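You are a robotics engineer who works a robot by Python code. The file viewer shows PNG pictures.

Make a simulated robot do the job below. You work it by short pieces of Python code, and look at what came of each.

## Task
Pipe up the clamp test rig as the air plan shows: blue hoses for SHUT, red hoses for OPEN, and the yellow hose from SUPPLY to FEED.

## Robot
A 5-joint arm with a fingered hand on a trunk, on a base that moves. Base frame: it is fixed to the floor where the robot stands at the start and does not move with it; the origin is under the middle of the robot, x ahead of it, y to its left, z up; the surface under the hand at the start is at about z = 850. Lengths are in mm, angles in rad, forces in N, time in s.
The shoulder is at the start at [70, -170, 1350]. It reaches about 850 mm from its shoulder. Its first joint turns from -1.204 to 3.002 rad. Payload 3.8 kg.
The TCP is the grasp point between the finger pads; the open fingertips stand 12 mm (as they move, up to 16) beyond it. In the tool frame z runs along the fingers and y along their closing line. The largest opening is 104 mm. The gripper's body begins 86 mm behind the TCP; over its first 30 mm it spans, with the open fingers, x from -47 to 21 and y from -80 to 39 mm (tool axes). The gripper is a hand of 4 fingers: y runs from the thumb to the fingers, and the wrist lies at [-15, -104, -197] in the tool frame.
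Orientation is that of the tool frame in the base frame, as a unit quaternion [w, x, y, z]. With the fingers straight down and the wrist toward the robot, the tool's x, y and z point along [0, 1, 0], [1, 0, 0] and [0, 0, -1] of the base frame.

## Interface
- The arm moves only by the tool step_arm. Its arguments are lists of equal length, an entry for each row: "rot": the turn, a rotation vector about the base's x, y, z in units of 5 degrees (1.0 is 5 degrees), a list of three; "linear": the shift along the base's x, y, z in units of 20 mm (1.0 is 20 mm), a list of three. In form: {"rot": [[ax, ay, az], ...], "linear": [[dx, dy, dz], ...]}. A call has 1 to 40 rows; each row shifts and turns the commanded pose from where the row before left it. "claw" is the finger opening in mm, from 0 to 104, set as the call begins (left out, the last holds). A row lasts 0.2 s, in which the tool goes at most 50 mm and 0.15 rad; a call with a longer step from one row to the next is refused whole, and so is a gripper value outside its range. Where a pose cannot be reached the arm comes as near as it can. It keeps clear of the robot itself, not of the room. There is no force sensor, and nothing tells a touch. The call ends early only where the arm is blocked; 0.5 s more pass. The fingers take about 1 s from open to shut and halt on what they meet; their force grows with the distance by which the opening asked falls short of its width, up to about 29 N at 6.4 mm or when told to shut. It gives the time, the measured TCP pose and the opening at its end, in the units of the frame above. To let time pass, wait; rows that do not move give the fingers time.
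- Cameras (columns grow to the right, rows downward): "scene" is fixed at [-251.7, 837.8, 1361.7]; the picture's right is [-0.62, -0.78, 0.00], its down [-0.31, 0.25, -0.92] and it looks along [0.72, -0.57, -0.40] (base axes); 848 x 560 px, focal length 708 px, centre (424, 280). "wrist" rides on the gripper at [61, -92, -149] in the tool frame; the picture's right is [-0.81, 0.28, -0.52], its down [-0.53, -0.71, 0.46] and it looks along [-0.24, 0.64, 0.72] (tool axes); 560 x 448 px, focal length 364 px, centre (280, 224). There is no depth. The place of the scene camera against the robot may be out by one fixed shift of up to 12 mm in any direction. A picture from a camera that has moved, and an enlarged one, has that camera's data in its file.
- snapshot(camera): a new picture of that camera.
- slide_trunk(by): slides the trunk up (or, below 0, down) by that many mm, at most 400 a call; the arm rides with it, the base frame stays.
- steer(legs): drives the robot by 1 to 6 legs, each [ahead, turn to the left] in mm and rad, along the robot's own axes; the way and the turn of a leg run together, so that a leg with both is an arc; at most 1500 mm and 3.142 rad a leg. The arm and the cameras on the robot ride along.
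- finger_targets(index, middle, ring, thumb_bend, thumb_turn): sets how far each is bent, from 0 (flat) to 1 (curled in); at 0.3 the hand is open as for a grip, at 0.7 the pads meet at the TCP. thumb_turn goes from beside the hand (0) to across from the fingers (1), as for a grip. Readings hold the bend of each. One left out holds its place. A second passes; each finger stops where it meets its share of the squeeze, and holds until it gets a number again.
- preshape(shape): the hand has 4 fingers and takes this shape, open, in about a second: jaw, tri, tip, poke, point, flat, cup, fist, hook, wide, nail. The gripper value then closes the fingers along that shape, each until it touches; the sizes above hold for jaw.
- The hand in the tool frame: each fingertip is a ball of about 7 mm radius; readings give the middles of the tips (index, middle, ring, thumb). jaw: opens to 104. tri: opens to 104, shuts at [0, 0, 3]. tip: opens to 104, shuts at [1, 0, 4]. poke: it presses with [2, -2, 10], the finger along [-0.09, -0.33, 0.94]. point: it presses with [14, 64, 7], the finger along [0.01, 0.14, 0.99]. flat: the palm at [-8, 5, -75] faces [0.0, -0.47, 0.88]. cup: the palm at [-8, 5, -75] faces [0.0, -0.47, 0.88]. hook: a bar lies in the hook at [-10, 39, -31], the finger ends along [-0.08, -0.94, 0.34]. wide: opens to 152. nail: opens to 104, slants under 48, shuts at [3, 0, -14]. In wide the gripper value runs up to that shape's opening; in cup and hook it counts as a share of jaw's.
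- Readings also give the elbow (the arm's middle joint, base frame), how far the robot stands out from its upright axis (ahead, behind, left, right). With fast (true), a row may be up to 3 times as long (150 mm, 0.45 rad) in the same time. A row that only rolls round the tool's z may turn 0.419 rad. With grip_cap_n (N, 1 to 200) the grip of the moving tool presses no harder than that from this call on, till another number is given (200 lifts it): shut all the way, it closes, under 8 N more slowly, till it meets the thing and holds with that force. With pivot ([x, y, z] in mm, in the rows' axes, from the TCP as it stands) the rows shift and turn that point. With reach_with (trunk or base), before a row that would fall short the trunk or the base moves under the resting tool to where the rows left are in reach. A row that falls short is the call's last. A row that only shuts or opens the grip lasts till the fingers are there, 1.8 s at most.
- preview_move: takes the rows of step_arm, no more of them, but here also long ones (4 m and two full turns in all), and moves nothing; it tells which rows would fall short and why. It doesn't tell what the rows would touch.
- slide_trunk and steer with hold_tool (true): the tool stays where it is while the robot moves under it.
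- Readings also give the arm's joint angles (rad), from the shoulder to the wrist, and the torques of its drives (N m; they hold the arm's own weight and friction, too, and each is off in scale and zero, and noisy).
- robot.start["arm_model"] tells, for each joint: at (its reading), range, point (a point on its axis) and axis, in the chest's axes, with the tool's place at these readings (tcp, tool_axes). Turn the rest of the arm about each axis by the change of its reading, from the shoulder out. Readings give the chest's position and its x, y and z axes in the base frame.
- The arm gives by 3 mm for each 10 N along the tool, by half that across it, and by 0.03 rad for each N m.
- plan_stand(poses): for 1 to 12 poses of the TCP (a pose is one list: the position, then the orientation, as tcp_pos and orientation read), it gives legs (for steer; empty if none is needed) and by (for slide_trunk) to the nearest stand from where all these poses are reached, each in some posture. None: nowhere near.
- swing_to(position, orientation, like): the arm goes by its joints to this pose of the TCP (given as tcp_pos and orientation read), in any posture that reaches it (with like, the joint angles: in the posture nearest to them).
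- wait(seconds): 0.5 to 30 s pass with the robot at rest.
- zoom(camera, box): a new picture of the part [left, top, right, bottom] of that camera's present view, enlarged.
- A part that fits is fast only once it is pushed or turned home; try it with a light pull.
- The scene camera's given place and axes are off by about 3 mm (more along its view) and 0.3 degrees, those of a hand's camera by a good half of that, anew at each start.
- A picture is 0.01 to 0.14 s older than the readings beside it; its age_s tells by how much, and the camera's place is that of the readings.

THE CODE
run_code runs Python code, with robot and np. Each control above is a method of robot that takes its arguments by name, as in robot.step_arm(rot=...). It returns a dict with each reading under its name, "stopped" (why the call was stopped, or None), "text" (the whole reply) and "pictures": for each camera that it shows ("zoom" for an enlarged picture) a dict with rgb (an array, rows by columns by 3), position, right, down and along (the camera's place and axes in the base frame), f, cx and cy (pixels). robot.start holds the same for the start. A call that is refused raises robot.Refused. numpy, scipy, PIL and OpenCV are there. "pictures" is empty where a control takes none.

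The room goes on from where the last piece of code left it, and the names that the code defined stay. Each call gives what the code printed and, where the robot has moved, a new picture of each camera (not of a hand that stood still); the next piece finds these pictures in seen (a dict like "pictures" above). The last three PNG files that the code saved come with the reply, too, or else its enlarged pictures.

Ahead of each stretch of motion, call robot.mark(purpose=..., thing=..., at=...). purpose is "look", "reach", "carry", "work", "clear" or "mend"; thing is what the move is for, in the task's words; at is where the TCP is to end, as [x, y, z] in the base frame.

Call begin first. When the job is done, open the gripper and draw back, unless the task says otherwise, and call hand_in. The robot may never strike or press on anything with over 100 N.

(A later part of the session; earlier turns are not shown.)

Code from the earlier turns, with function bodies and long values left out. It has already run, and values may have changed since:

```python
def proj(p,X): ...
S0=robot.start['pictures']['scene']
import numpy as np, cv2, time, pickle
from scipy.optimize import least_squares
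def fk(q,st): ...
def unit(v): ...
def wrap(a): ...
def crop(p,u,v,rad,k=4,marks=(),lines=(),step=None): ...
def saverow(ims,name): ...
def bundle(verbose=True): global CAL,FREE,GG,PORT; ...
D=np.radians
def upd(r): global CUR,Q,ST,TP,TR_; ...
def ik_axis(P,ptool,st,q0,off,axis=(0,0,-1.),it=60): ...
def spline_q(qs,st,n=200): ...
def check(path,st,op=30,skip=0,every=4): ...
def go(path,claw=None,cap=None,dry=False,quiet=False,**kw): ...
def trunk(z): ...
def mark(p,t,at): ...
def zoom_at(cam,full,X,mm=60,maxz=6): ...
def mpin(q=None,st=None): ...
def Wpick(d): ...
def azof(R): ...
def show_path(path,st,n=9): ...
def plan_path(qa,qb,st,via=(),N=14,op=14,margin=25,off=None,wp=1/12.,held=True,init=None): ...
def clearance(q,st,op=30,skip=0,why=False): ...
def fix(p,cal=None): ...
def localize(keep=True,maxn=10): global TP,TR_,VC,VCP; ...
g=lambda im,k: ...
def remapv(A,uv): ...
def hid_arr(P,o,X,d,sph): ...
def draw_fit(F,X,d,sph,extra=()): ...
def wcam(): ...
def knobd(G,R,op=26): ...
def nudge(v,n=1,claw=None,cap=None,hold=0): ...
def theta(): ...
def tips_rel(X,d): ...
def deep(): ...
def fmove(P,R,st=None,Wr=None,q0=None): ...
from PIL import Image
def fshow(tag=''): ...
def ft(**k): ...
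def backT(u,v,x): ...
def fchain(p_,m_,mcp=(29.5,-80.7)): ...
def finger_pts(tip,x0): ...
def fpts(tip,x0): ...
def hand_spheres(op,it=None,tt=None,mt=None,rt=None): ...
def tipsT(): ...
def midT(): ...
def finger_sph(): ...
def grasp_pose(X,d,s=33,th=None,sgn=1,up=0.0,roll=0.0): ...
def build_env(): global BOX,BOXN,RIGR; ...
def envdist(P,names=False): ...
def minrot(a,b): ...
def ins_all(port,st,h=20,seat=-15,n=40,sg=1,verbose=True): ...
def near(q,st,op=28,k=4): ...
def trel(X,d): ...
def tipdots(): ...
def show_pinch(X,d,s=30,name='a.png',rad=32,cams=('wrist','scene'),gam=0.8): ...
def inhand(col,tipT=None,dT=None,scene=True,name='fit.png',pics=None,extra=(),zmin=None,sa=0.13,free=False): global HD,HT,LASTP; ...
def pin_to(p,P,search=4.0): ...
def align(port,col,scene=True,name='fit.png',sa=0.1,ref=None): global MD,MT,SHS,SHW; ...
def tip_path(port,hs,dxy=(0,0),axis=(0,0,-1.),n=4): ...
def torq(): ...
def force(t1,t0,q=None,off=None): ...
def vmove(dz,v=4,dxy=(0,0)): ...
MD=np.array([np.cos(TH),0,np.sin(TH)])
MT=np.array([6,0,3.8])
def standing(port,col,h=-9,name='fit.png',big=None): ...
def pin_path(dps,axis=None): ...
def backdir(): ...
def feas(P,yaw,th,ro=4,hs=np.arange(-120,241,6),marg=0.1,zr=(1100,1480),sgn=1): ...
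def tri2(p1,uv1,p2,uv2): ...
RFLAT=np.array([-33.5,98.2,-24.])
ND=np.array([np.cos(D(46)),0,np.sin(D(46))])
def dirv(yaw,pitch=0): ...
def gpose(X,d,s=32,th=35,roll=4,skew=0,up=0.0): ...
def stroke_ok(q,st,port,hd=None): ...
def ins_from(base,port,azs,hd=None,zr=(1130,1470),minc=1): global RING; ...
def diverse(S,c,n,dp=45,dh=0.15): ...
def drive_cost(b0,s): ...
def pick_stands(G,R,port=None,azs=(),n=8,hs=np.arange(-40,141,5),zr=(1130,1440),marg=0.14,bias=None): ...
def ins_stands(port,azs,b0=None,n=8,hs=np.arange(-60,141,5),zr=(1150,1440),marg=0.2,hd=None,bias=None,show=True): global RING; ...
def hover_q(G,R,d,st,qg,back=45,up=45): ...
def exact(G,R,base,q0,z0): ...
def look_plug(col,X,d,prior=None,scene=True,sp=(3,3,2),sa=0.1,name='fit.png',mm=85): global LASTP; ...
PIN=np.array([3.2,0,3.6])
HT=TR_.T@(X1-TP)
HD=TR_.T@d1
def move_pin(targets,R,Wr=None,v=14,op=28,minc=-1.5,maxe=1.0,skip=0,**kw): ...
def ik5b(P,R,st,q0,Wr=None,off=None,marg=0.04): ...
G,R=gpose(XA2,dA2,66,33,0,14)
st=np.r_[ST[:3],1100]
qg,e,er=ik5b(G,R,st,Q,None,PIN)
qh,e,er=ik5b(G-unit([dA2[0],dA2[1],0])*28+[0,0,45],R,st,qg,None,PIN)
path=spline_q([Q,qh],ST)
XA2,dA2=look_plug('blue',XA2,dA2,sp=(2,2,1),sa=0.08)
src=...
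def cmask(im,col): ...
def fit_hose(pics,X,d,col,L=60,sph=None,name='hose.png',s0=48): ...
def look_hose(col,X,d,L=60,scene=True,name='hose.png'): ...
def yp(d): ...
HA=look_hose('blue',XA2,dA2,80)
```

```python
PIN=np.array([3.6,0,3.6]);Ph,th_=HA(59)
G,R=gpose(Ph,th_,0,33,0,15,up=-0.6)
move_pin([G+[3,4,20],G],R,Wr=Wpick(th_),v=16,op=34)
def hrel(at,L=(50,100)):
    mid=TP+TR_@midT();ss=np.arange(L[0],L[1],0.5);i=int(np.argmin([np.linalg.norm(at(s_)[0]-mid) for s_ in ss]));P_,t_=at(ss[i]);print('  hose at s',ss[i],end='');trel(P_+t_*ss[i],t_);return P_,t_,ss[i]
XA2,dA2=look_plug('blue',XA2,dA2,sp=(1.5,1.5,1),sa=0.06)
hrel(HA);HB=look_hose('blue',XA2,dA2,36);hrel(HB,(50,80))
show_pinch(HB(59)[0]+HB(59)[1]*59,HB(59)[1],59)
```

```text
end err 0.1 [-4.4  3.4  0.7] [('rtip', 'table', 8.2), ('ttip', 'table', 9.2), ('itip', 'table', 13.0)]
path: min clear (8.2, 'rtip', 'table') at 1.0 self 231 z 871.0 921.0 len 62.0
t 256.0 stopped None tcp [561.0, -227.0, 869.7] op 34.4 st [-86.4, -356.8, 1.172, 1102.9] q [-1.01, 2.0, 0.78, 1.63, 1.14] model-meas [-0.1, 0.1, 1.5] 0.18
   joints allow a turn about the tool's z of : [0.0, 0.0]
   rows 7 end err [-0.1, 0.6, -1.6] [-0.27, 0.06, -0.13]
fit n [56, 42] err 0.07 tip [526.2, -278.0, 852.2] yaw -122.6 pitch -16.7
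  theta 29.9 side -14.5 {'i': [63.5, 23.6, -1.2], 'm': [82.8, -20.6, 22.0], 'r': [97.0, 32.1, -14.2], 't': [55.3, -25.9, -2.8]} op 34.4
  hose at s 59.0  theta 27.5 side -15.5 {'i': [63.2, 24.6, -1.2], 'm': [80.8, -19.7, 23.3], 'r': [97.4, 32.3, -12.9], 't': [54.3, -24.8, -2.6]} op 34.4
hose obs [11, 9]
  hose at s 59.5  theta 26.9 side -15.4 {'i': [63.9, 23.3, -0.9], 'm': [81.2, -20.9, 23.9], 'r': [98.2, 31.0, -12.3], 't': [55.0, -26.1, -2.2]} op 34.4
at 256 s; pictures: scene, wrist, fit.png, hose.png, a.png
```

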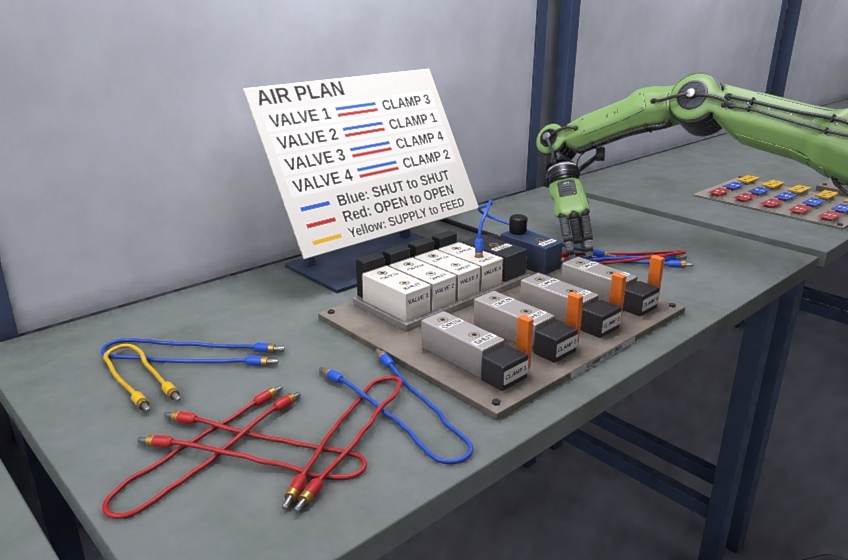

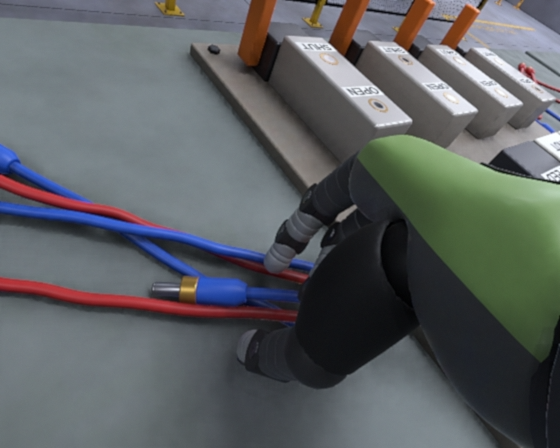

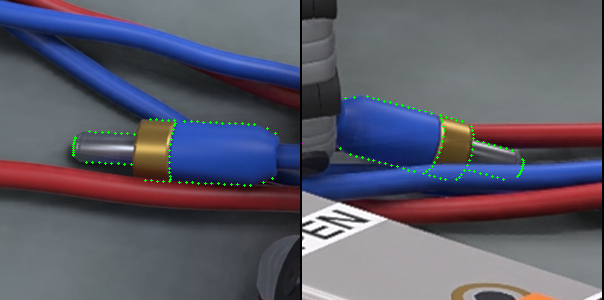

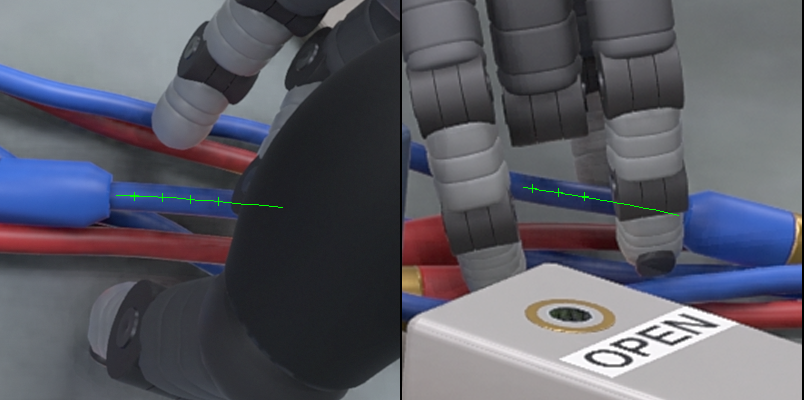

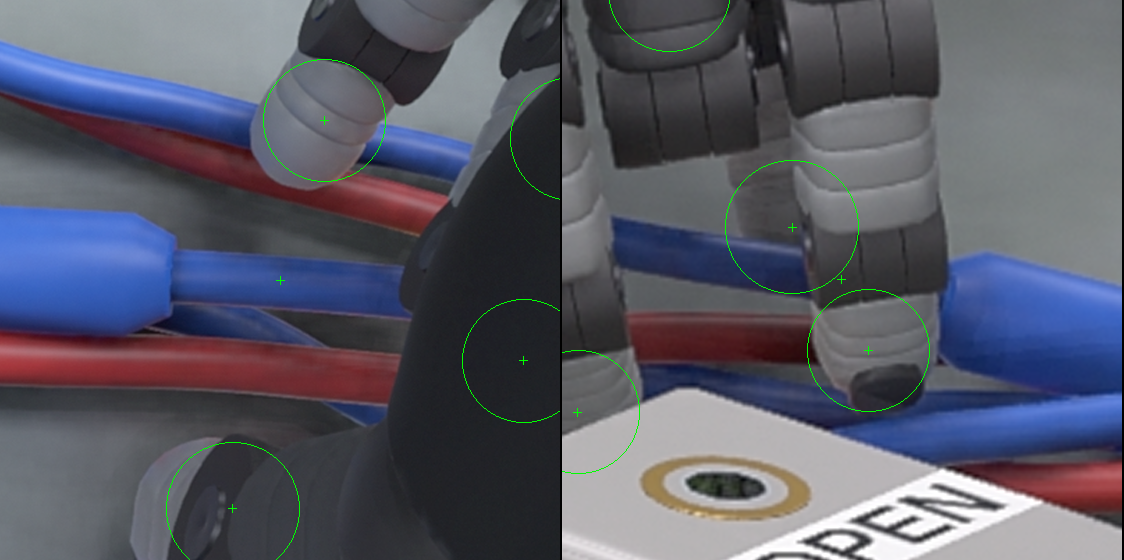

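```python
ft(index=0.69,thumb_bend=0.70,thumb_turn=0.985)
mark('carry','blue hose A, free end',TP+[0,0,28])
trunk(ST[3]+28);ft(ring=0.77)
def free_fit(col,X,d,sp=(4,4,4),sa=0.2):
    global HT,HD
    X,d=look_plug(col,X,d,sp=sp,sa=sa);HT=TR_.T@(X-TP);HD=TR_.T@d;return X,d
d0=TR_@unit([np.cos(D(36)),-0.1,np.sin(D(36))]);X,d=free_fit('blue',TP+TR_@midT()+d0*59,d0)
p=zoom_at('scene',S0,TP+TR_@np.array([0,5,0.]),130);Image.fromarray(g(p['rgb'],0.8)).save('a.png')
```

```text
{'index': 0.69, 'thumb_bend': 0.7, 'thumb_turn': 0.985} t 257.0 fingers op 4.6 bend [0.68, 0.86, 0.44, 0.69, 1.0] [[6.1, 8.2, 3.5], [-9.1, -13.1, -29.1], [-26.8, 41.1, -0.2], [3.2, -10.9, 4.2]] 
t 258.4 stopped None tcp [562.7, -227.7, 897.4] op 4.9 st [-85.7, -357.2, 1.172, 1130.2] q [-1.01, 2.0, 0.78, 1.63, 1.14] model-meas [-1.1, 0.3, -0.0] 0.11
{'ring': 0.77} t 259.9 fingers op 4.8 bend [0.68, 0.86, 0.75, 0.7, 1.0] [[6.1, 8.2, 3.5], [-9.4, -13.7, -30.4], [-25.6, -0.7, -10.0], [3.2, -10.9, 4.2]] 
fit n [62, 65] err 0.1 tip [527.4, -269.3, 865.2] yaw -129.1 pitch -32.8
  theta 46.3 side -8.3 {'i': [57.4, 8.5, -0.1], 'm': [89.1, -18.2, 12.1], 'r': [87.4, -4.8, -13.7], 't': [56.1, -10.6, -2.7]} op 4.8
at 260 s; pictures: scene, wrist, fit.png, a.png
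```

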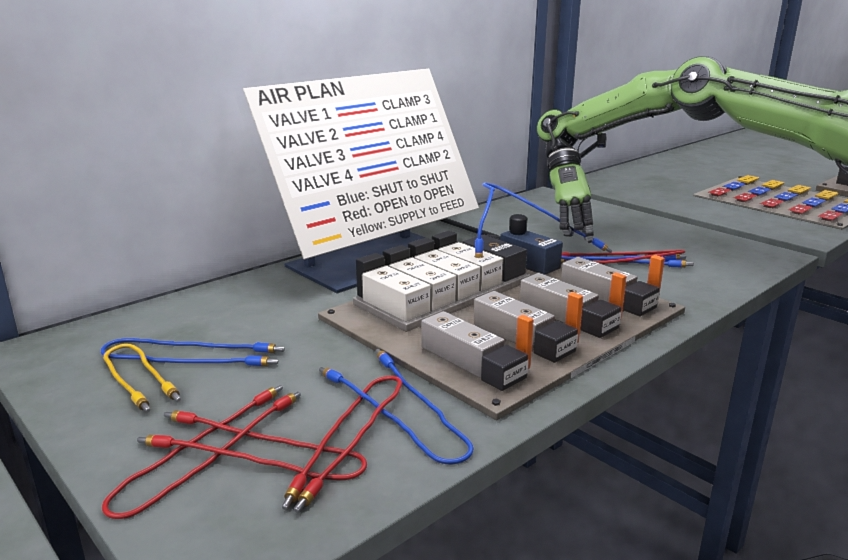

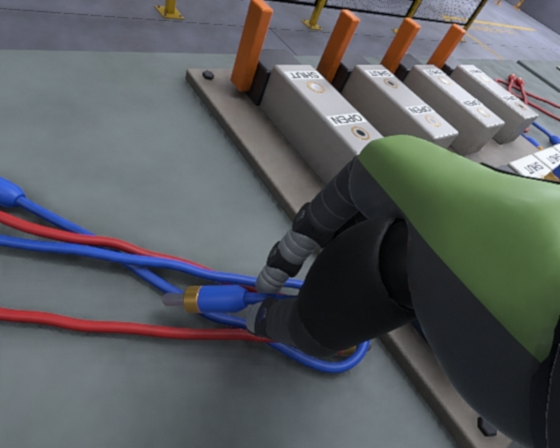

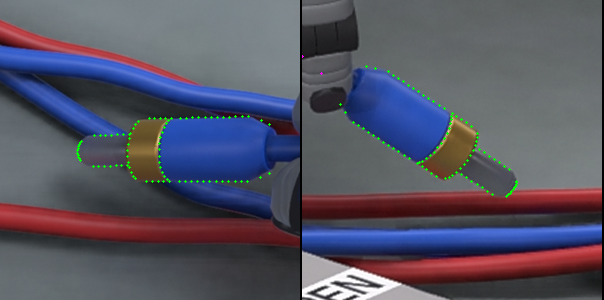

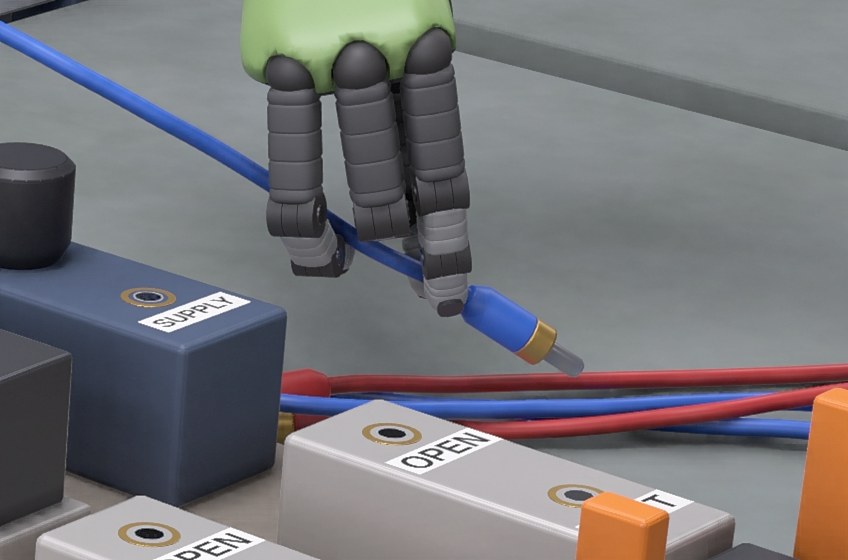

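```python
ft(ring=0.79,index=0.70,thumb_bend=0.71,thumb_turn=0.985)
X,d=free_fit('blue',TP+TR_@HT,TR_@HD,(2,2,2),0.1)
RING=np.array(CUR['fingertips'][2])
for z in (1200,1250,1300,1350,1400,1450): ins_all('C2S',np.r_[ST[:3],z],20,-45)
```

```text
{'ring': 0.79, 'index': 0.7, 'thumb_bend': 0.71, 'thumb_turn': 0.985} t 261.1 fingers op 4.2 bend [0.68, 0.86, 0.77, 0.7, 1.0] [[5.0, 8.1, 5.0], [-9.3, -15.4, -31.7], [-26.1, -6.4, -14.1], [2.2, -10.8, 3.5]] 
fit n [55, 67] err 0.13 tip [528.3, -268.0, 863.0] yaw -129.5 pitch -35.0
  theta 48.6 side -7.9 {'i': [56.8, 8.8, -1.4], 'm': [90.2, -19.6, 12.2], 'r': [89.4, -10.4, -12.1], 't': [57.2, -10.4, -2.5]} op 4.2
 z 1200 az 16 -> 17 [ 0.53  0.14  1.97 -1.47 -0.73] seat 0.0 0.0 (2.2, 'tmcp', 'lever2', 'self', 76, 'ua')
 z 1250 az 16 -> 17 [ 0.43  0.14  1.92 -1.32 -0.72] seat 0.0 0.0 (2.6, 'tmcp', 'lever2', 'self', 72, 'ua')
 z 1300 az 17 -> 18 [ 0.34  0.13  1.85 -1.16 -0.72] seat 0.0 0.0 (3.1, 'tmcp', 'lever2', 'self', 70, 'ua')
 z 1350 az 18 -> 18 [ 0.28  0.13  1.75 -1.   -0.72] seat 0.0 0.0 (3.6, 'tmcp', 'lever2', 'self', 69, 'ua')
 z 1400 az 18 -> 19 [ 0.24  0.12  1.63 -0.84 -0.73] seat 0.0 0.0 (4.0, 'tmcp', 'lever2', 'self', 68, 'ua')
 z 1450 az 19 -> 19 [ 0.22  0.11  1.47 -0.67 -0.74] seat 0.0 0.0 (4.3, 'tmcp', 'lever2', 'self', 66, 'ua')
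at 261 s; pictures: scene, wrist, fit.png
```

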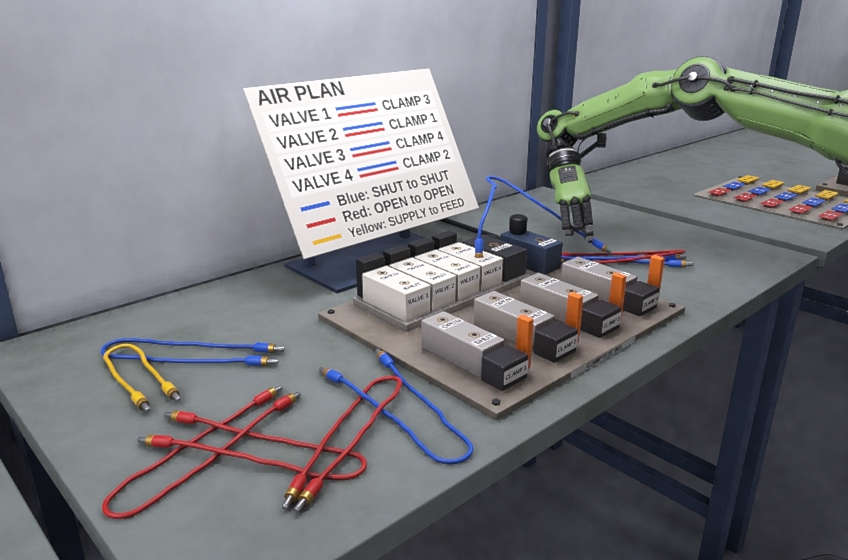

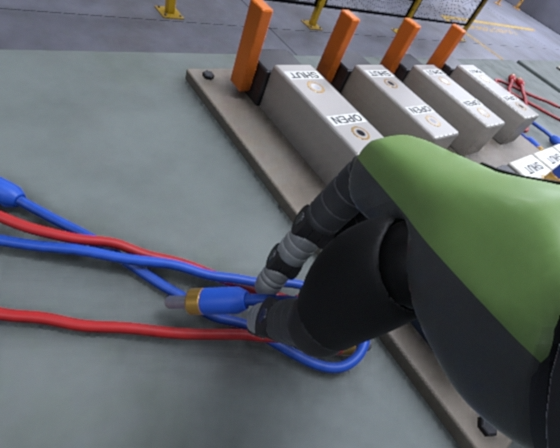

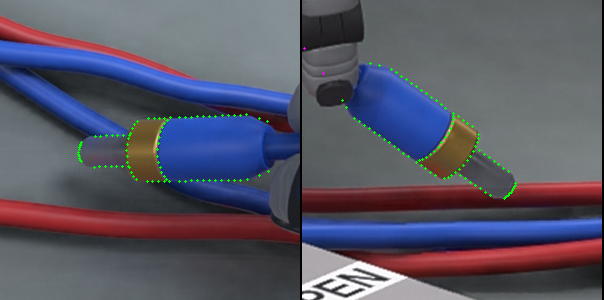

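```python
src='''
def carry_plan(port,z,az,via,h=22,base=None,init=None,q0=None):
    st=np.r_[(ST if base is None else base)[:3],z];sol=ins_all(port,st,h,verbose=False)
    qi=min(sol,key=lambda q:abs(wrap(D(azof(fk(q,st)[1])-az))))
    path=plan_path(Q if q0 is None else q0,qi,st,via=via,op=6,init=init);show_path(path,st);check(path,st,6);return path,qi,st
def carry_go(path,port,h=22,v=32,w=0.11):
    qi,e,a=ik_axis(PORT[port]+[0,0,h],HD,ST,path[-1],HT);u=np.linspace(0,1,len(path))[:,None]
    go(path+(Q-path[0])*(1-u)+(qi-path[-1])*u,v=v,w=w);fshow()
'''
open('lib43.py','w').write(src);exec(src)
path,qi,st=carry_plan('C2S',1300,17,[[480,-80,1095],[400,85,1050]])
```

```text
tip [528.0, -267.0, 1033.0] yaw -130 pitch -35 az -152 (151.5, 'rdip', 'knob')
  tip [509.0, -211.0, 1037.0] yaw -132 pitch -51 az 135 (156.7, 'rtip', 'knob')
  tip [488.0, -147.0, 1039.0] yaw -148 pitch -67 az 105 (157.5, 'ttip', 'knob')
  tip [467.0, -77.0, 1039.0] yaw 153 pitch -74 az 94 (164.8, 'ttip', 'FEEDb')
  tip [448.0, -7.0, 1033.0] yaw 109 pitch -63 az 82 (155.2, 'tip_', 'FEEDb')
  tip [431.0, 54.0, 1025.0] yaw 92 pitch -52 az 67 (62.3, 'cam', 'lever4')
  tip [418.0, 98.0, 1012.0] yaw 81 pitch -50 az 50 (29.8, 'cam', 'lever4')
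  tip [403.0, 128.0, 979.0] yaw 78 pitch -63 az 36 (65.6, 'cam', 'lever3')
  tip [382.0, 126.0, 930.0] yaw -57 pitch -90 az 17 (48.4, 'tip_', 'lever2')
path: min clear (25.0, 'cam', 'lever4') at 0.72 self 73 z 993.0 1099.0 len 437.0
at 261 s; pictures: none, as the robot has not moved
```

```python
s2=open('lib20.py').read()
s2=s2.replace("held=True,init=None):","held=True,init=None,wa=2.5):").replace("    def knot(q,i):\n","    d0_,d1_=fk(qa,st)[1]@HD,fk(qb,st)[1]@HD;rv_=Rot.from_matrix(minrot(d0_,d1_)).as_rotvec();ddes=[Rot.from_rotvec(rv_*min(1,1.25*a)).apply(d0_) for a in u]\n    def knot(q,i):\n").replace("return np.r_[(pos(q)-des[i])*wp,","return np.r_[(pos(q)-des[i])*wp,(fk(q,st)[1]@HD-ddes[i])*(wa if held else 0),")
open('lib44.py','w').write(s2);exec(s2)
path,qi,st=carry_plan('C2S',1300,17,[[480,-80,1095],[400,85,1050]])
c=check(path,st,6);assert c[0]>15 and c[1]>20
mark('carry','blue hose A to CLAMP 2 SHUT',fk(qi,st)[0])
trunk(1300);carry_go(path,'C2S')
```

```text
tip [528.0, -267.0, 1033.0] yaw -130 pitch -35 az -152 (151.5, 'rdip', 'knob')
  tip [507.0, -214.0, 1040.0] yaw -131 pitch -45 az 158 (153.6, 'rtip', 'knob')
  tip [484.0, -156.0, 1043.0] yaw -138 pitch -58 az 116 (159.2, 'ttip', 'knob')
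  tip [462.0, -90.0, 1040.0] yaw -168 pitch -70 az 97 (166.1, 'ttip', 'FEEDb')
  tip [439.0, -15.0, 1034.0] yaw 135 pitch -67 az 84 (159.1, 'ttip', 'FEEDb')
  tip [419.0, 53.0, 1029.0] yaw 106 pitch -54 az 70 (75.5, 'cam', 'lever4')
  tip [407.0, 101.0, 1015.0] yaw 93 pitch -50 az 52 (49.4, 'cam', 'lever4')
  tip [398.0, 128.0, 979.0] yaw 86 pitch -63 az 37 (74.9, 'fa', 'table')
  tip [382.0, 126.0, 930.0] yaw -57 pitch -90 az 17 (48.4, 'tip_', 'lever2')
path: min clear (44.6, 'cam', 'lever4') at 0.72 self 73 z 993.0 1098.0 len 436.0
path: min clear (44.6, 'cam', 'lever4') at 0.72 self 73 z 993.0 1098.0 len 436.0
t 263.7 stopped None tcp [562.2, -228.3, 1067.0] op 4.2 st [-85.3, -357.2, 1.172, 1298.7] q [-1.01, 2.0, 0.78, 1.63, 1.14] model-meas [-0.7, 0.9, 0.2] 0.14
t 270.5 stopped None tcp [382.3, 125.3, 993.3] op 4.2 st [-85.3, -358.0, 1.172, 1301.6] q [0.34, 0.13, 1.86, -1.16, -0.72] model-meas [1.4, -1.0, 1.1] 0.19
   joints allow a turn about the tool's z of : [0.0, 0.0]
   rows 33 end err [-1.8, 0.6, 0.3] [0.25, -0.04, 0.15]
 t 270.5 fingers op 4.2 bend [0.67, 0.86, 0.77, 0.7, 1.0] [[5.0, 8.1, 5.0], [-9.3, -15.4, -31.7], [-24.4, -7.3, -14.7], [3.7, -11.9, 3.2]]
at 271 s; pictures: scene, wrist
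```

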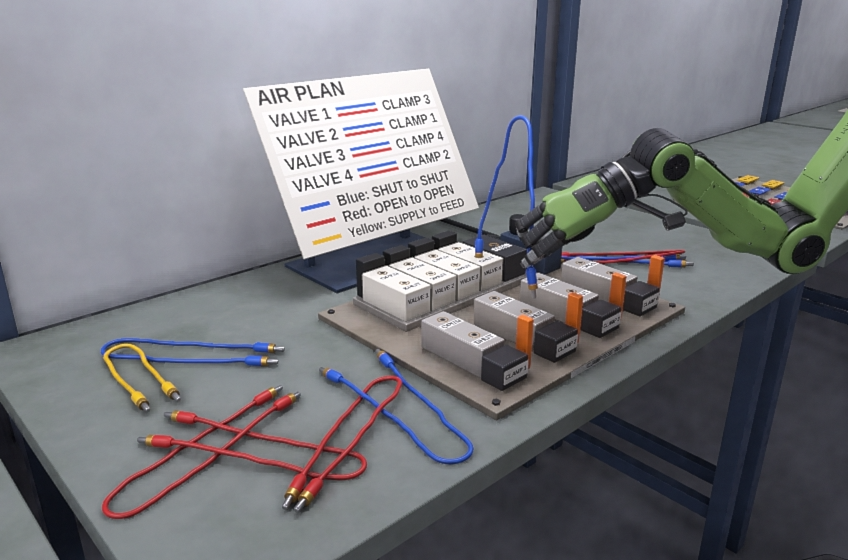

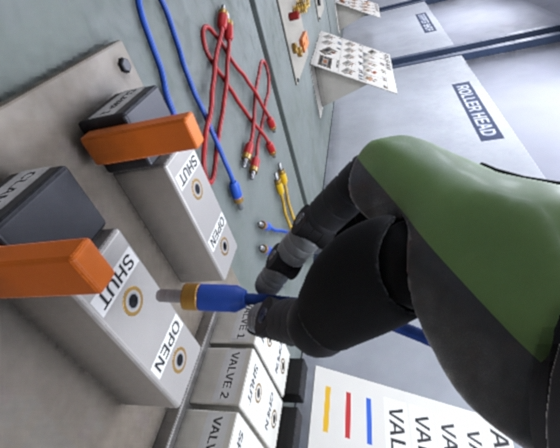

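```python
X,d=align('C2S','blue',sa=0.15)
path=tip_path('C2S',[14,9,4]);c=check(path,ST,5,2);assert c[0]>5
go(path,v=8,acc=4,v1=3);print(torq())
X,d=align('C2S','blue',ref=['C2O'])
```

```text
t 270.5 n [63, 46] tip [372.1, 120.3, 932.4] yaw/pitch -159 -78.7 | theta 37.4 side -10.4 op 4.2 s/y/deep {'i': [56.5, 10.1, -0.4], 'm': [85.3, -19.7, -19.9], 'r': [88.4, -11.3, 2.5], 't': [54.9, -9.9, -0.4]}
   cam shifts [[-0.5, 0.6, 0.9], [0.1, 0.1, -0.0]] tip-port [-9.46, -5.32, 23.93] tilt [-10.4, -4.0]
path: min clear (32.3, 'tip_', 'lever2') at 1.0 self 70 z 976.0 994.0 len 19.0
t 273.7 stopped None tcp [381.8, 125.7, 975.4] op 4.2 st [-85.3, -358.2, 1.172, 1301.6] q [0.22, 0.13, 1.84, -0.87, -0.87] model-meas [0.1, -0.0, 1.0] 0.12
   joints allow a turn about the tool's z of : [0.0, 0.0]
   rows 13 end err [1.5, -0.5, 0.8] [-0.03, 0.15, -0.03]
[9.31 2.9  6.69 1.11 0.14]
t 273.7 n [54, 55] tip [380.8, 125.5, 913.2] yaw/pitch -173 -88.3 | theta 35.7 side -10.1 op 4.2 s/y/deep {'i': [56.8, 9.4, 0.0], 'm': [85.2, -20.2, -20.4], 'r': [88.9, -11.9, 2.0], 't': [55.3, -10.6, 0.0]}
   cam shifts [[-0.2, 0.5, 2.4], [0.0, 0.1, -0.0]] tip-port [-0.79, -0.13, 4.68] tilt [-1.6, -0.2]
at 274 s; pictures: scene, wrist, fit.png
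```

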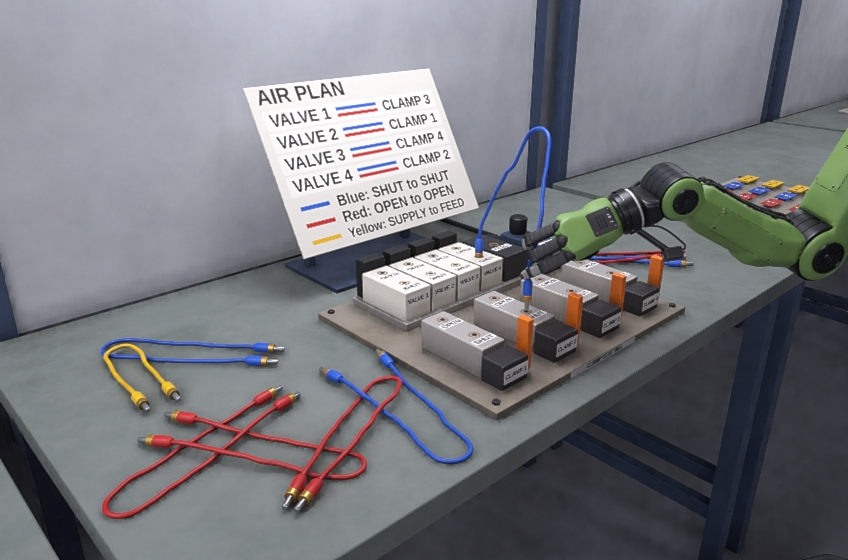

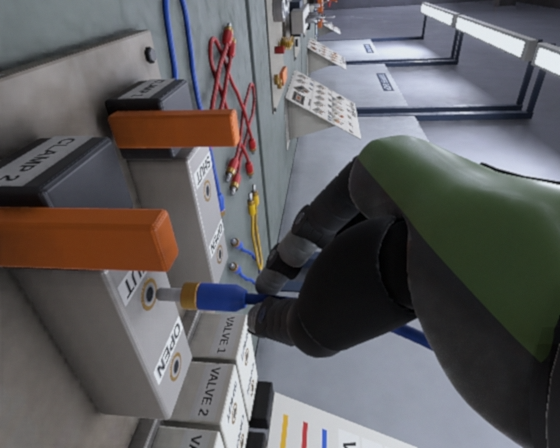

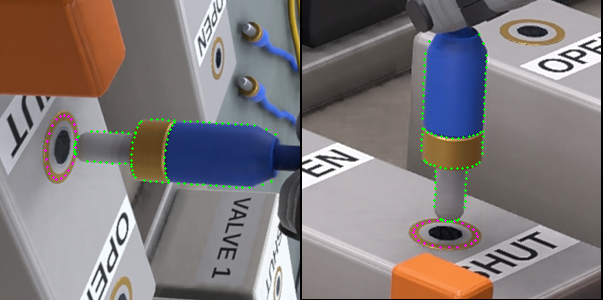

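```python
path=tip_path('C2S',[2,-2,-7.5],dxy=(0.1,0));c=check(path,ST,5,2);assert c[0]>5
mark('work','blue hose plug into CLAMP 2 SHUT',fk(path[-1],ST)[0]+[0,0,-18])
go(path,v=4,acc=3,v1=3);TREF=torq();print(TREF);fshow()
X,d=standing('C2S','blue',h=-7)
for hd in (MD,ND):
    for h in (40,30,20):
        q,e,a=ik_axis(PORT['C2S']+[0,0,h],hd,ST,Q,PIN);print(h,round(azof(fk(q,ST)[1])),near(q,ST,8,3))
```

```text
path: min clear (22.5, 'tmcp', 'lever2') at 1.0 self 70 z 964.0 976.0 len 12.0
t 275.2 stopped None tcp [380.9, 126.2, 963.8] op 4.2 st [-87.4, -358.7, 1.172, 1301.2] q [0.2, 0.12, 1.82, -0.8, -0.9] model-meas [-1.5, -0.9, 1.1] 0.12
   joints allow a turn about the tool's z of : [0.0, 0.0]
   rows 6 end err [0.0, 0.6, 0.6] [0.12, -0.06, 0.06]
[6.23 1.63 4.8  0.53 0.13]
 t 275.2 fingers op 4.2 bend [0.67, 0.86, 0.78, 0.7, 1.0] [[5.0, 8.1, 5.0], [-9.3, -15.4, -31.7], [-24.4, -7.3, -14.7], [3.7, -11.9, 3.2]] 
t 275.2 C2S n [43, 50] depth 4.36 tilt [-0.2, -0.4]
  theta 35.2 side -10.5 {'i': [54.3, 9.7, -0.5], 'm': [82.3, -19.4, 21.2], 'r': [86.3, -11.9, -1.3], 't': [52.7, -10.4, 0.2]} op 4.2
40 24 [('tmcp', 'lever2', 13.1), ('thenar', 'lever2', 19.8), ('tip_', 'lever2', 22.9)]
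30 24 [('tmcp', 'lever2', 5.5), ('thenar', 'lever2', 10.8), ('ttip', 'C2', 18.7)]
20 24 [('tmcp', 'lever2', 1.4), ('thenar', 'lever2', 2.7), ('ttip', 'C2', 8.7)]
40 13 [('tip_', 'lever2', 24.8), ('tmcp', 'lever2', 25.4), ('ttip', 'C2', 30.9)]
30 14 [('tmcp', 'lever2', 16.3), ('ttip', 'C2', 20.9), ('itip', 'C2', 21.2)]
20 14 [('tmcp', 'lever2', 8.2), ('ttip', 'C2', 10.9), ('itip', 'C2', 11.2)]
at 275 s; pictures: scene, wrist, fit.png
```

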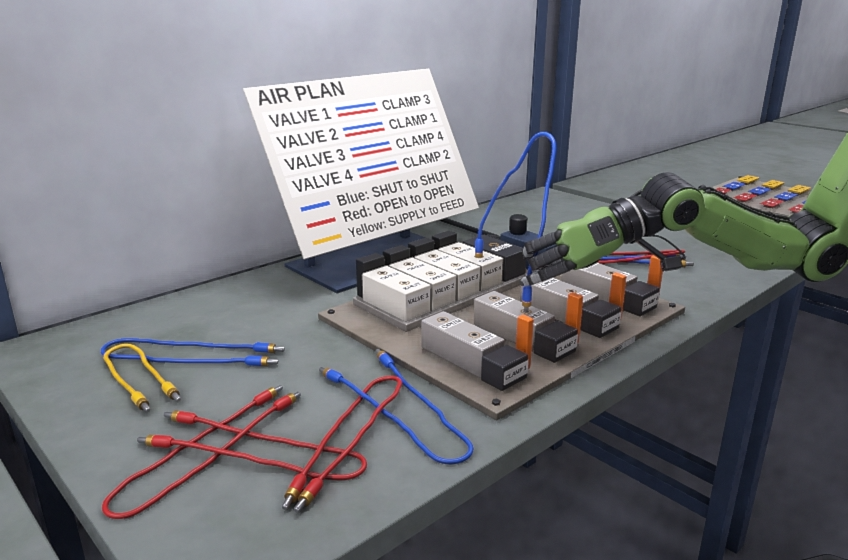

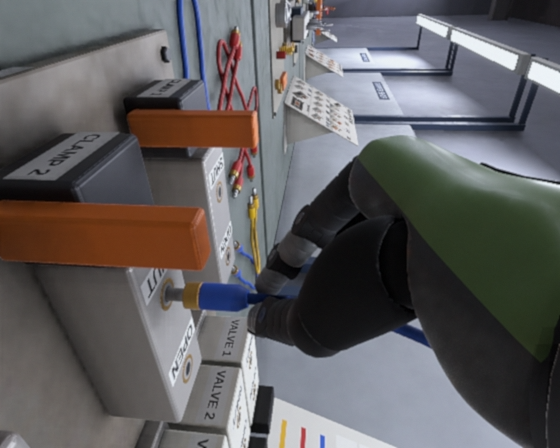

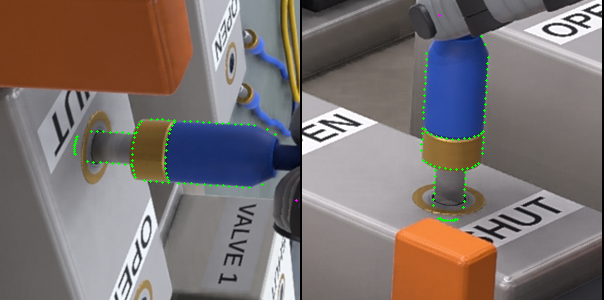

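```python
src='''
def press(dzs,hd=None,dxy=(0,0),v=4,minc=0):
    """the pinch point straight down by dzs (a list), while the hand turns so that hd comes upright"""
    global MT,MD
    MT=np.array([4.6,-0.8,3.8]);t,R,_,_=fk(Q,ST);X0=t+R@MT;h0=R.T@np.array([0,0,-1.]);hd=h0 if hd is None else hd;qs=[Q]
    for i,dz in enumerate(dzs):
        f_=min(1,(i+1)/max(len(dzs)-1,1));q,e,a=ik_axis(X0+np.array([dxy[0]*f_,dxy[1]*f_,dz]),unit(h0+(hd-h0)*f_),ST,qs[-1],MT);qs.append(q)
        if e>0.3 or a>0.5: raise RuntimeError('press: out of reach')
    MD=unit(hd);c=clearance(qs[-1],ST,8,2,True)
    if c[0]<minc and not c[2].startswith('plug'): raise RuntimeError('press: too close '+str(c))
    go(spline_q(qs,ST),v=v,w=0.05,acc=3,v1=3,quiet=True);print('t',CUR['t'],'tcp',TP.round(1).tolist(),'op',CUR['opening'],'torq',torq(),'F',force(torq(),TREF)[0])
'''
open('lib45.py','w').write(src);exec(src)
TREF=np.array([8.5,2.6,6.3,1.0,0.14])
press([-5,-10,-15],ND);fshow()
X,d=standing('C2S','blue',h=-9,big='a.png')
```

```text
t 285.9 tcp [378.9, 127.2, 955.5] op 4.3 torq [ 3.58  1.42  1.02 -0.94  0.34] F [ 0.  -0.6 11.8]
 t 285.9 fingers op 4.3 bend [0.67, 0.87, 0.78, 0.7, 1.0] [[6.2, 9.4, 5.7], [-9.3, -15.4, -31.7], [-24.4, -8.4, -16.0], [1.6, -9.8, 4.2]] 
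t 285.9 C2S n [44, 40] depth 9.75 tilt [0.9, 1.7]
  theta 46.8 side 1.3 {'i': [48.1, 12.5, 1.3], 'm': [86.5, -11.4, 15.6], 'r': [85.3, -4.4, -6.2], 't': [52.8, -6.6, -1.1]} op 4.3
at 286 s; pictures: scene, wrist, fit.png, a.png
```

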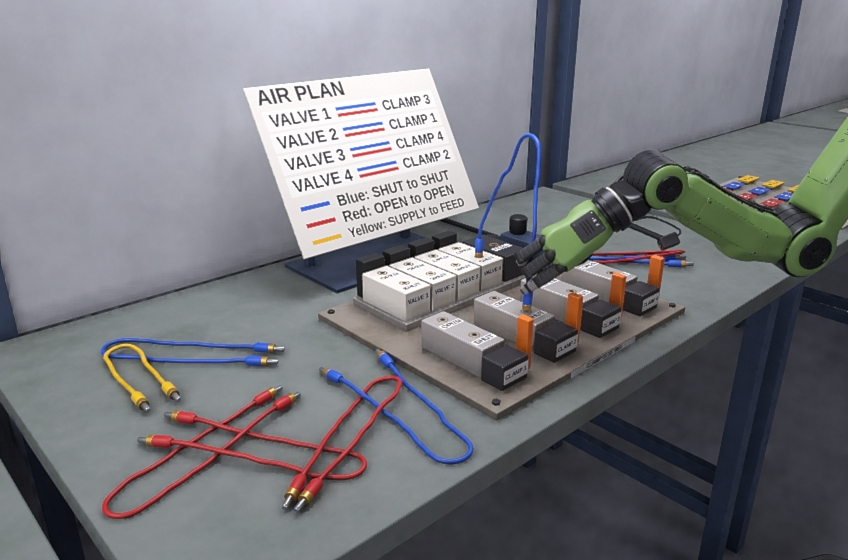

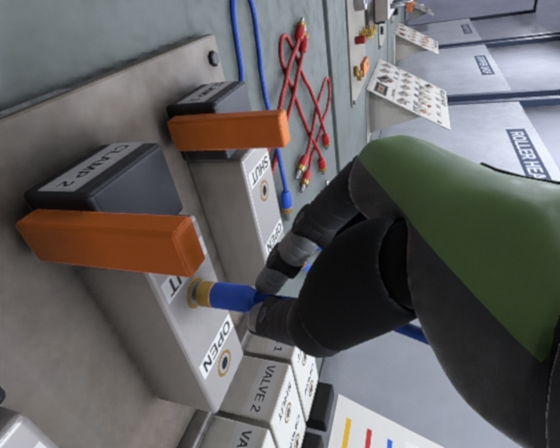

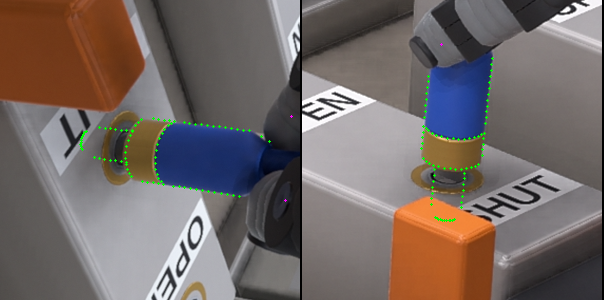

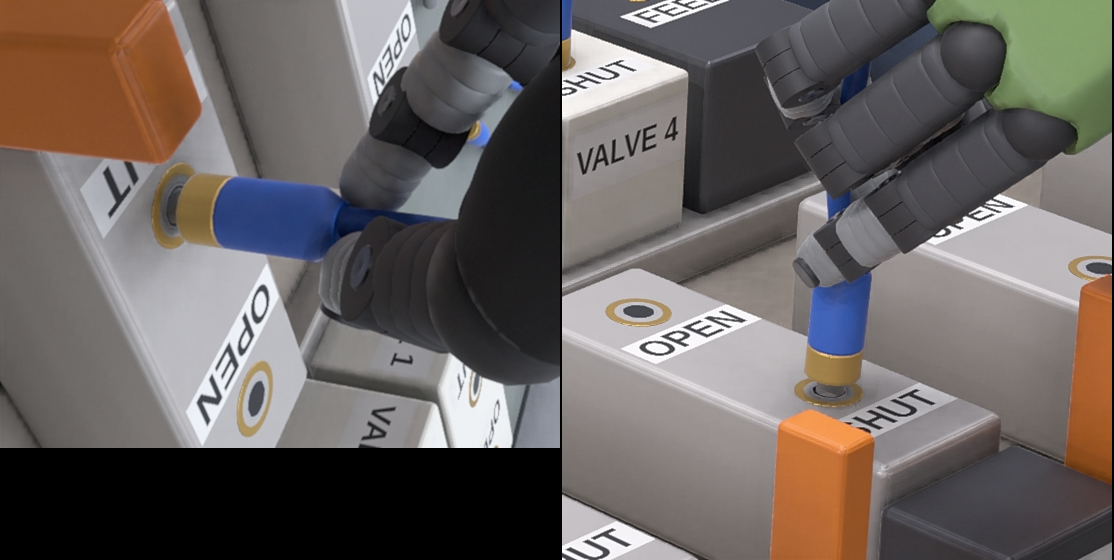

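```python
s2=open('lib8.py').read();i0=s2.index('def time_path');i1=s2.index('def rows_of')
s2=s2[i0:i1].replace("*36/w,","*v/w,").replace(".max()*36/0.14",".max()*v/0.14")
open('lib46.py','w').write(s2);exec(s2)
press([-5,-10,-14],dxy=(0.3,0.3));fshow()
X,d=standing('C2S','blue',h=-14,big='a.png')
```

```text
t 287.5 tcp [381.6, 125.2, 947.1] op 6.0 torq [ 1.42 -0.75 -1.32 -1.18  0.55] F [ 1.2 -6.3 18.3]
 t 287.5 fingers op 6.0 bend [0.65, 0.87, 0.79, 0.69, 1.0] [[6.6, 12.1, 5.1], [-9.8, -14.3, -32.7], [-25.3, -10.7, -17.9], [0.2, -7.3, 3.4]] 
t 287.5 C2S n [17, 24] depth 14.57 tilt [0.3, 0.0]
  theta 45.5 side -0.5 {'i': [45.0, 11.1, 1.0], 'm': [83.2, -15.6, 15.8], 'r': [83.6, -12.0, -5.7], 't': [50.5, -8.3, -2.4]} op 6.0
at 288 s; pictures: scene, wrist, fit.png, a.png
```

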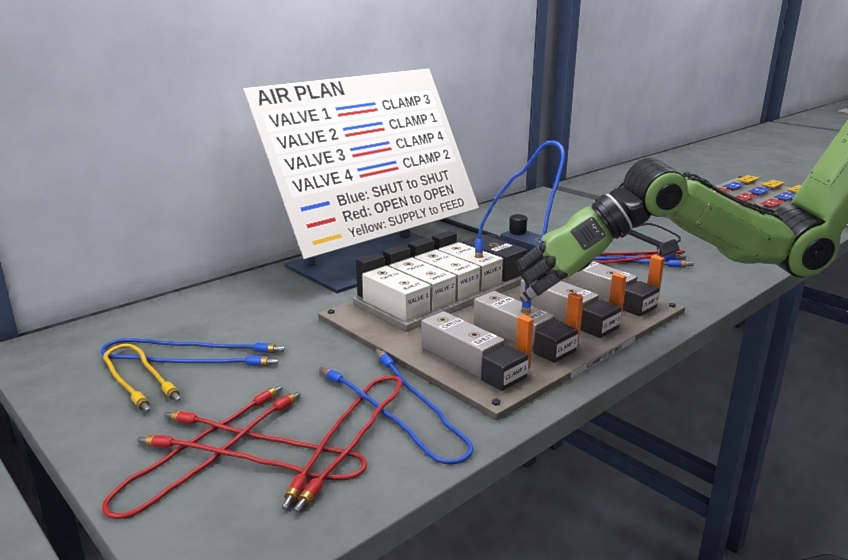

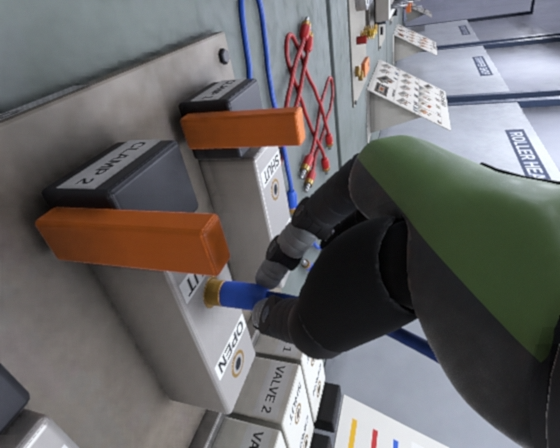

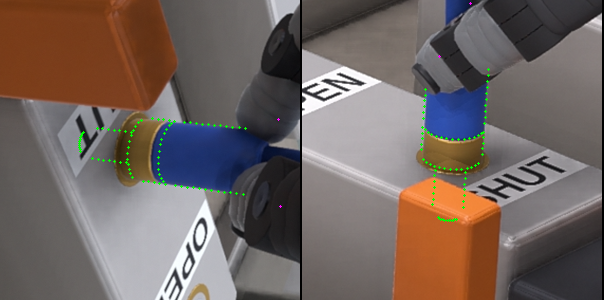

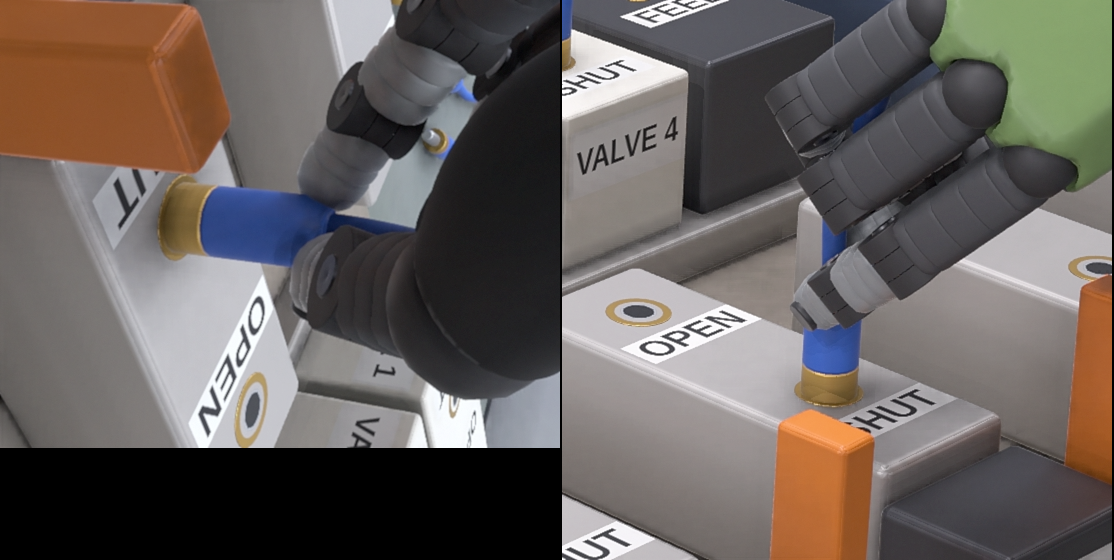

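```python
ft(index=0.62,thumb_bend=0.62,thumb_turn=0.96,ring=0.5);print(TP,torq())
X,d=standing('C2S','blue',h=-15)
mid=TP+TR_@midT();print('mid-port',(mid-PORT['C2S']).round(1),(mpin()-PORT['C2S']).round(1))
```

```text
{'index': 0.62, 'thumb_bend': 0.62, 'thumb_turn': 0.96, 'ring': 0.5} t 289.5 fingers op 21.6 bend [0.62, 0.86, 0.5, 0.63, 0.99] [[5.7, 17.9, 3.8], [-8.7, -14.2, -31.2], [-26.6, 33.5, -0.2], [4.7, -19.2, 3.0]] 
[381.1 127.4 934.9] [10.56  2.19  6.23  1.18  0.11]
t 289.5 C2S n [30, 10] depth 15.6 tilt [-0.3, -0.4]
  theta 45.6 side 0.1 {'i': [35.3, 19.0, 1.7], 'm': [70.4, -13.0, 15.9], 'r': [60.7, 34.6, -18.5], 't': [36.6, -18.1, 1.6]} op 21.6
mid-port [-1.7  0.8 20.3] [-0.8  1.5 21.1]
at 290 s; pictures: scene, wrist, fit.png
```

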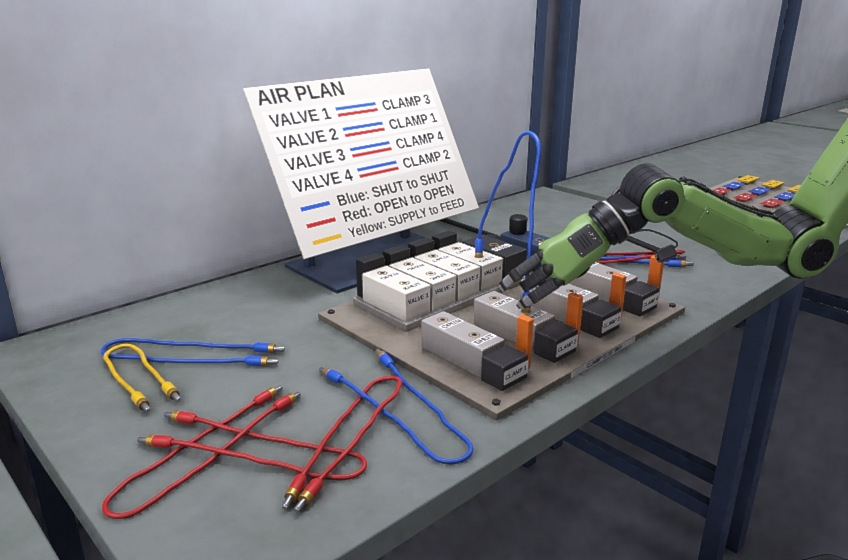

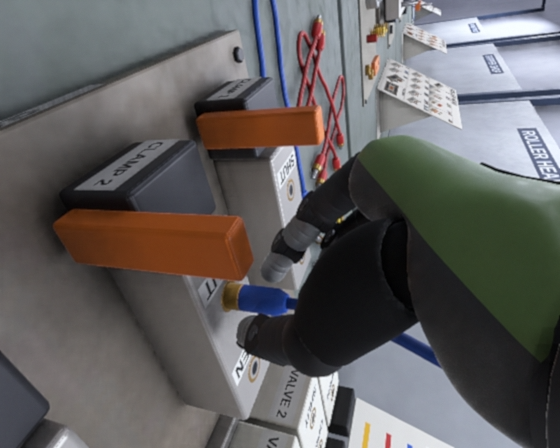

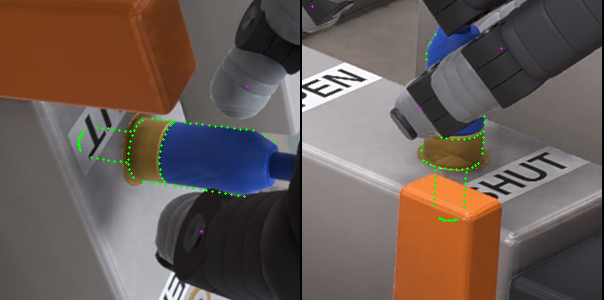

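```python
ft(index=0.685,thumb_bend=0.685,thumb_turn=0.96);TREF=torq()
press([2,4,6]);fshow()
X,d=standing('C2S','blue',h=-15,big='a.png')
```

```text
{'index': 0.685, 'thumb_bend': 0.685, 'thumb_turn': 0.96} t 290.9 fingers op 8.5 bend [0.66, 0.86, 0.5, 0.67, 0.99] [[5.1, 11.1, 3.8], [-8.7, -14.2, -31.2], [-26.6, 33.5, -0.2], [4.9, -11.9, 2.5]] 
t 292.0 tcp [380.0, 126.3, 939.0] op 8.5 torq [14.19  4.13  9.67  2.19 -0.08] F [ 0.6  2.9 -8.4]
 t 292.0 fingers op 8.5 bend [0.66, 0.86, 0.5, 0.67, 0.99] [[5.1, 11.1, 3.8], [-8.8, -14.2, -29.8], [-26.6, 33.5, -0.2], [4.9, -11.9, 2.5]] 
t 292.0 C2S n [17, 20] depth 14.67 tilt [-2.4, 1.8]
  theta 44.2 side 2.6 {'i': [38.3, 12.0, 3.3], 'm': [72.8, -11.7, 17.7], 'r': [62.7, 35.6, -15.9], 't': [40.4, -10.9, 4.1]} op 8.5
at 292 s; pictures: scene, wrist, fit.png, a.png
```

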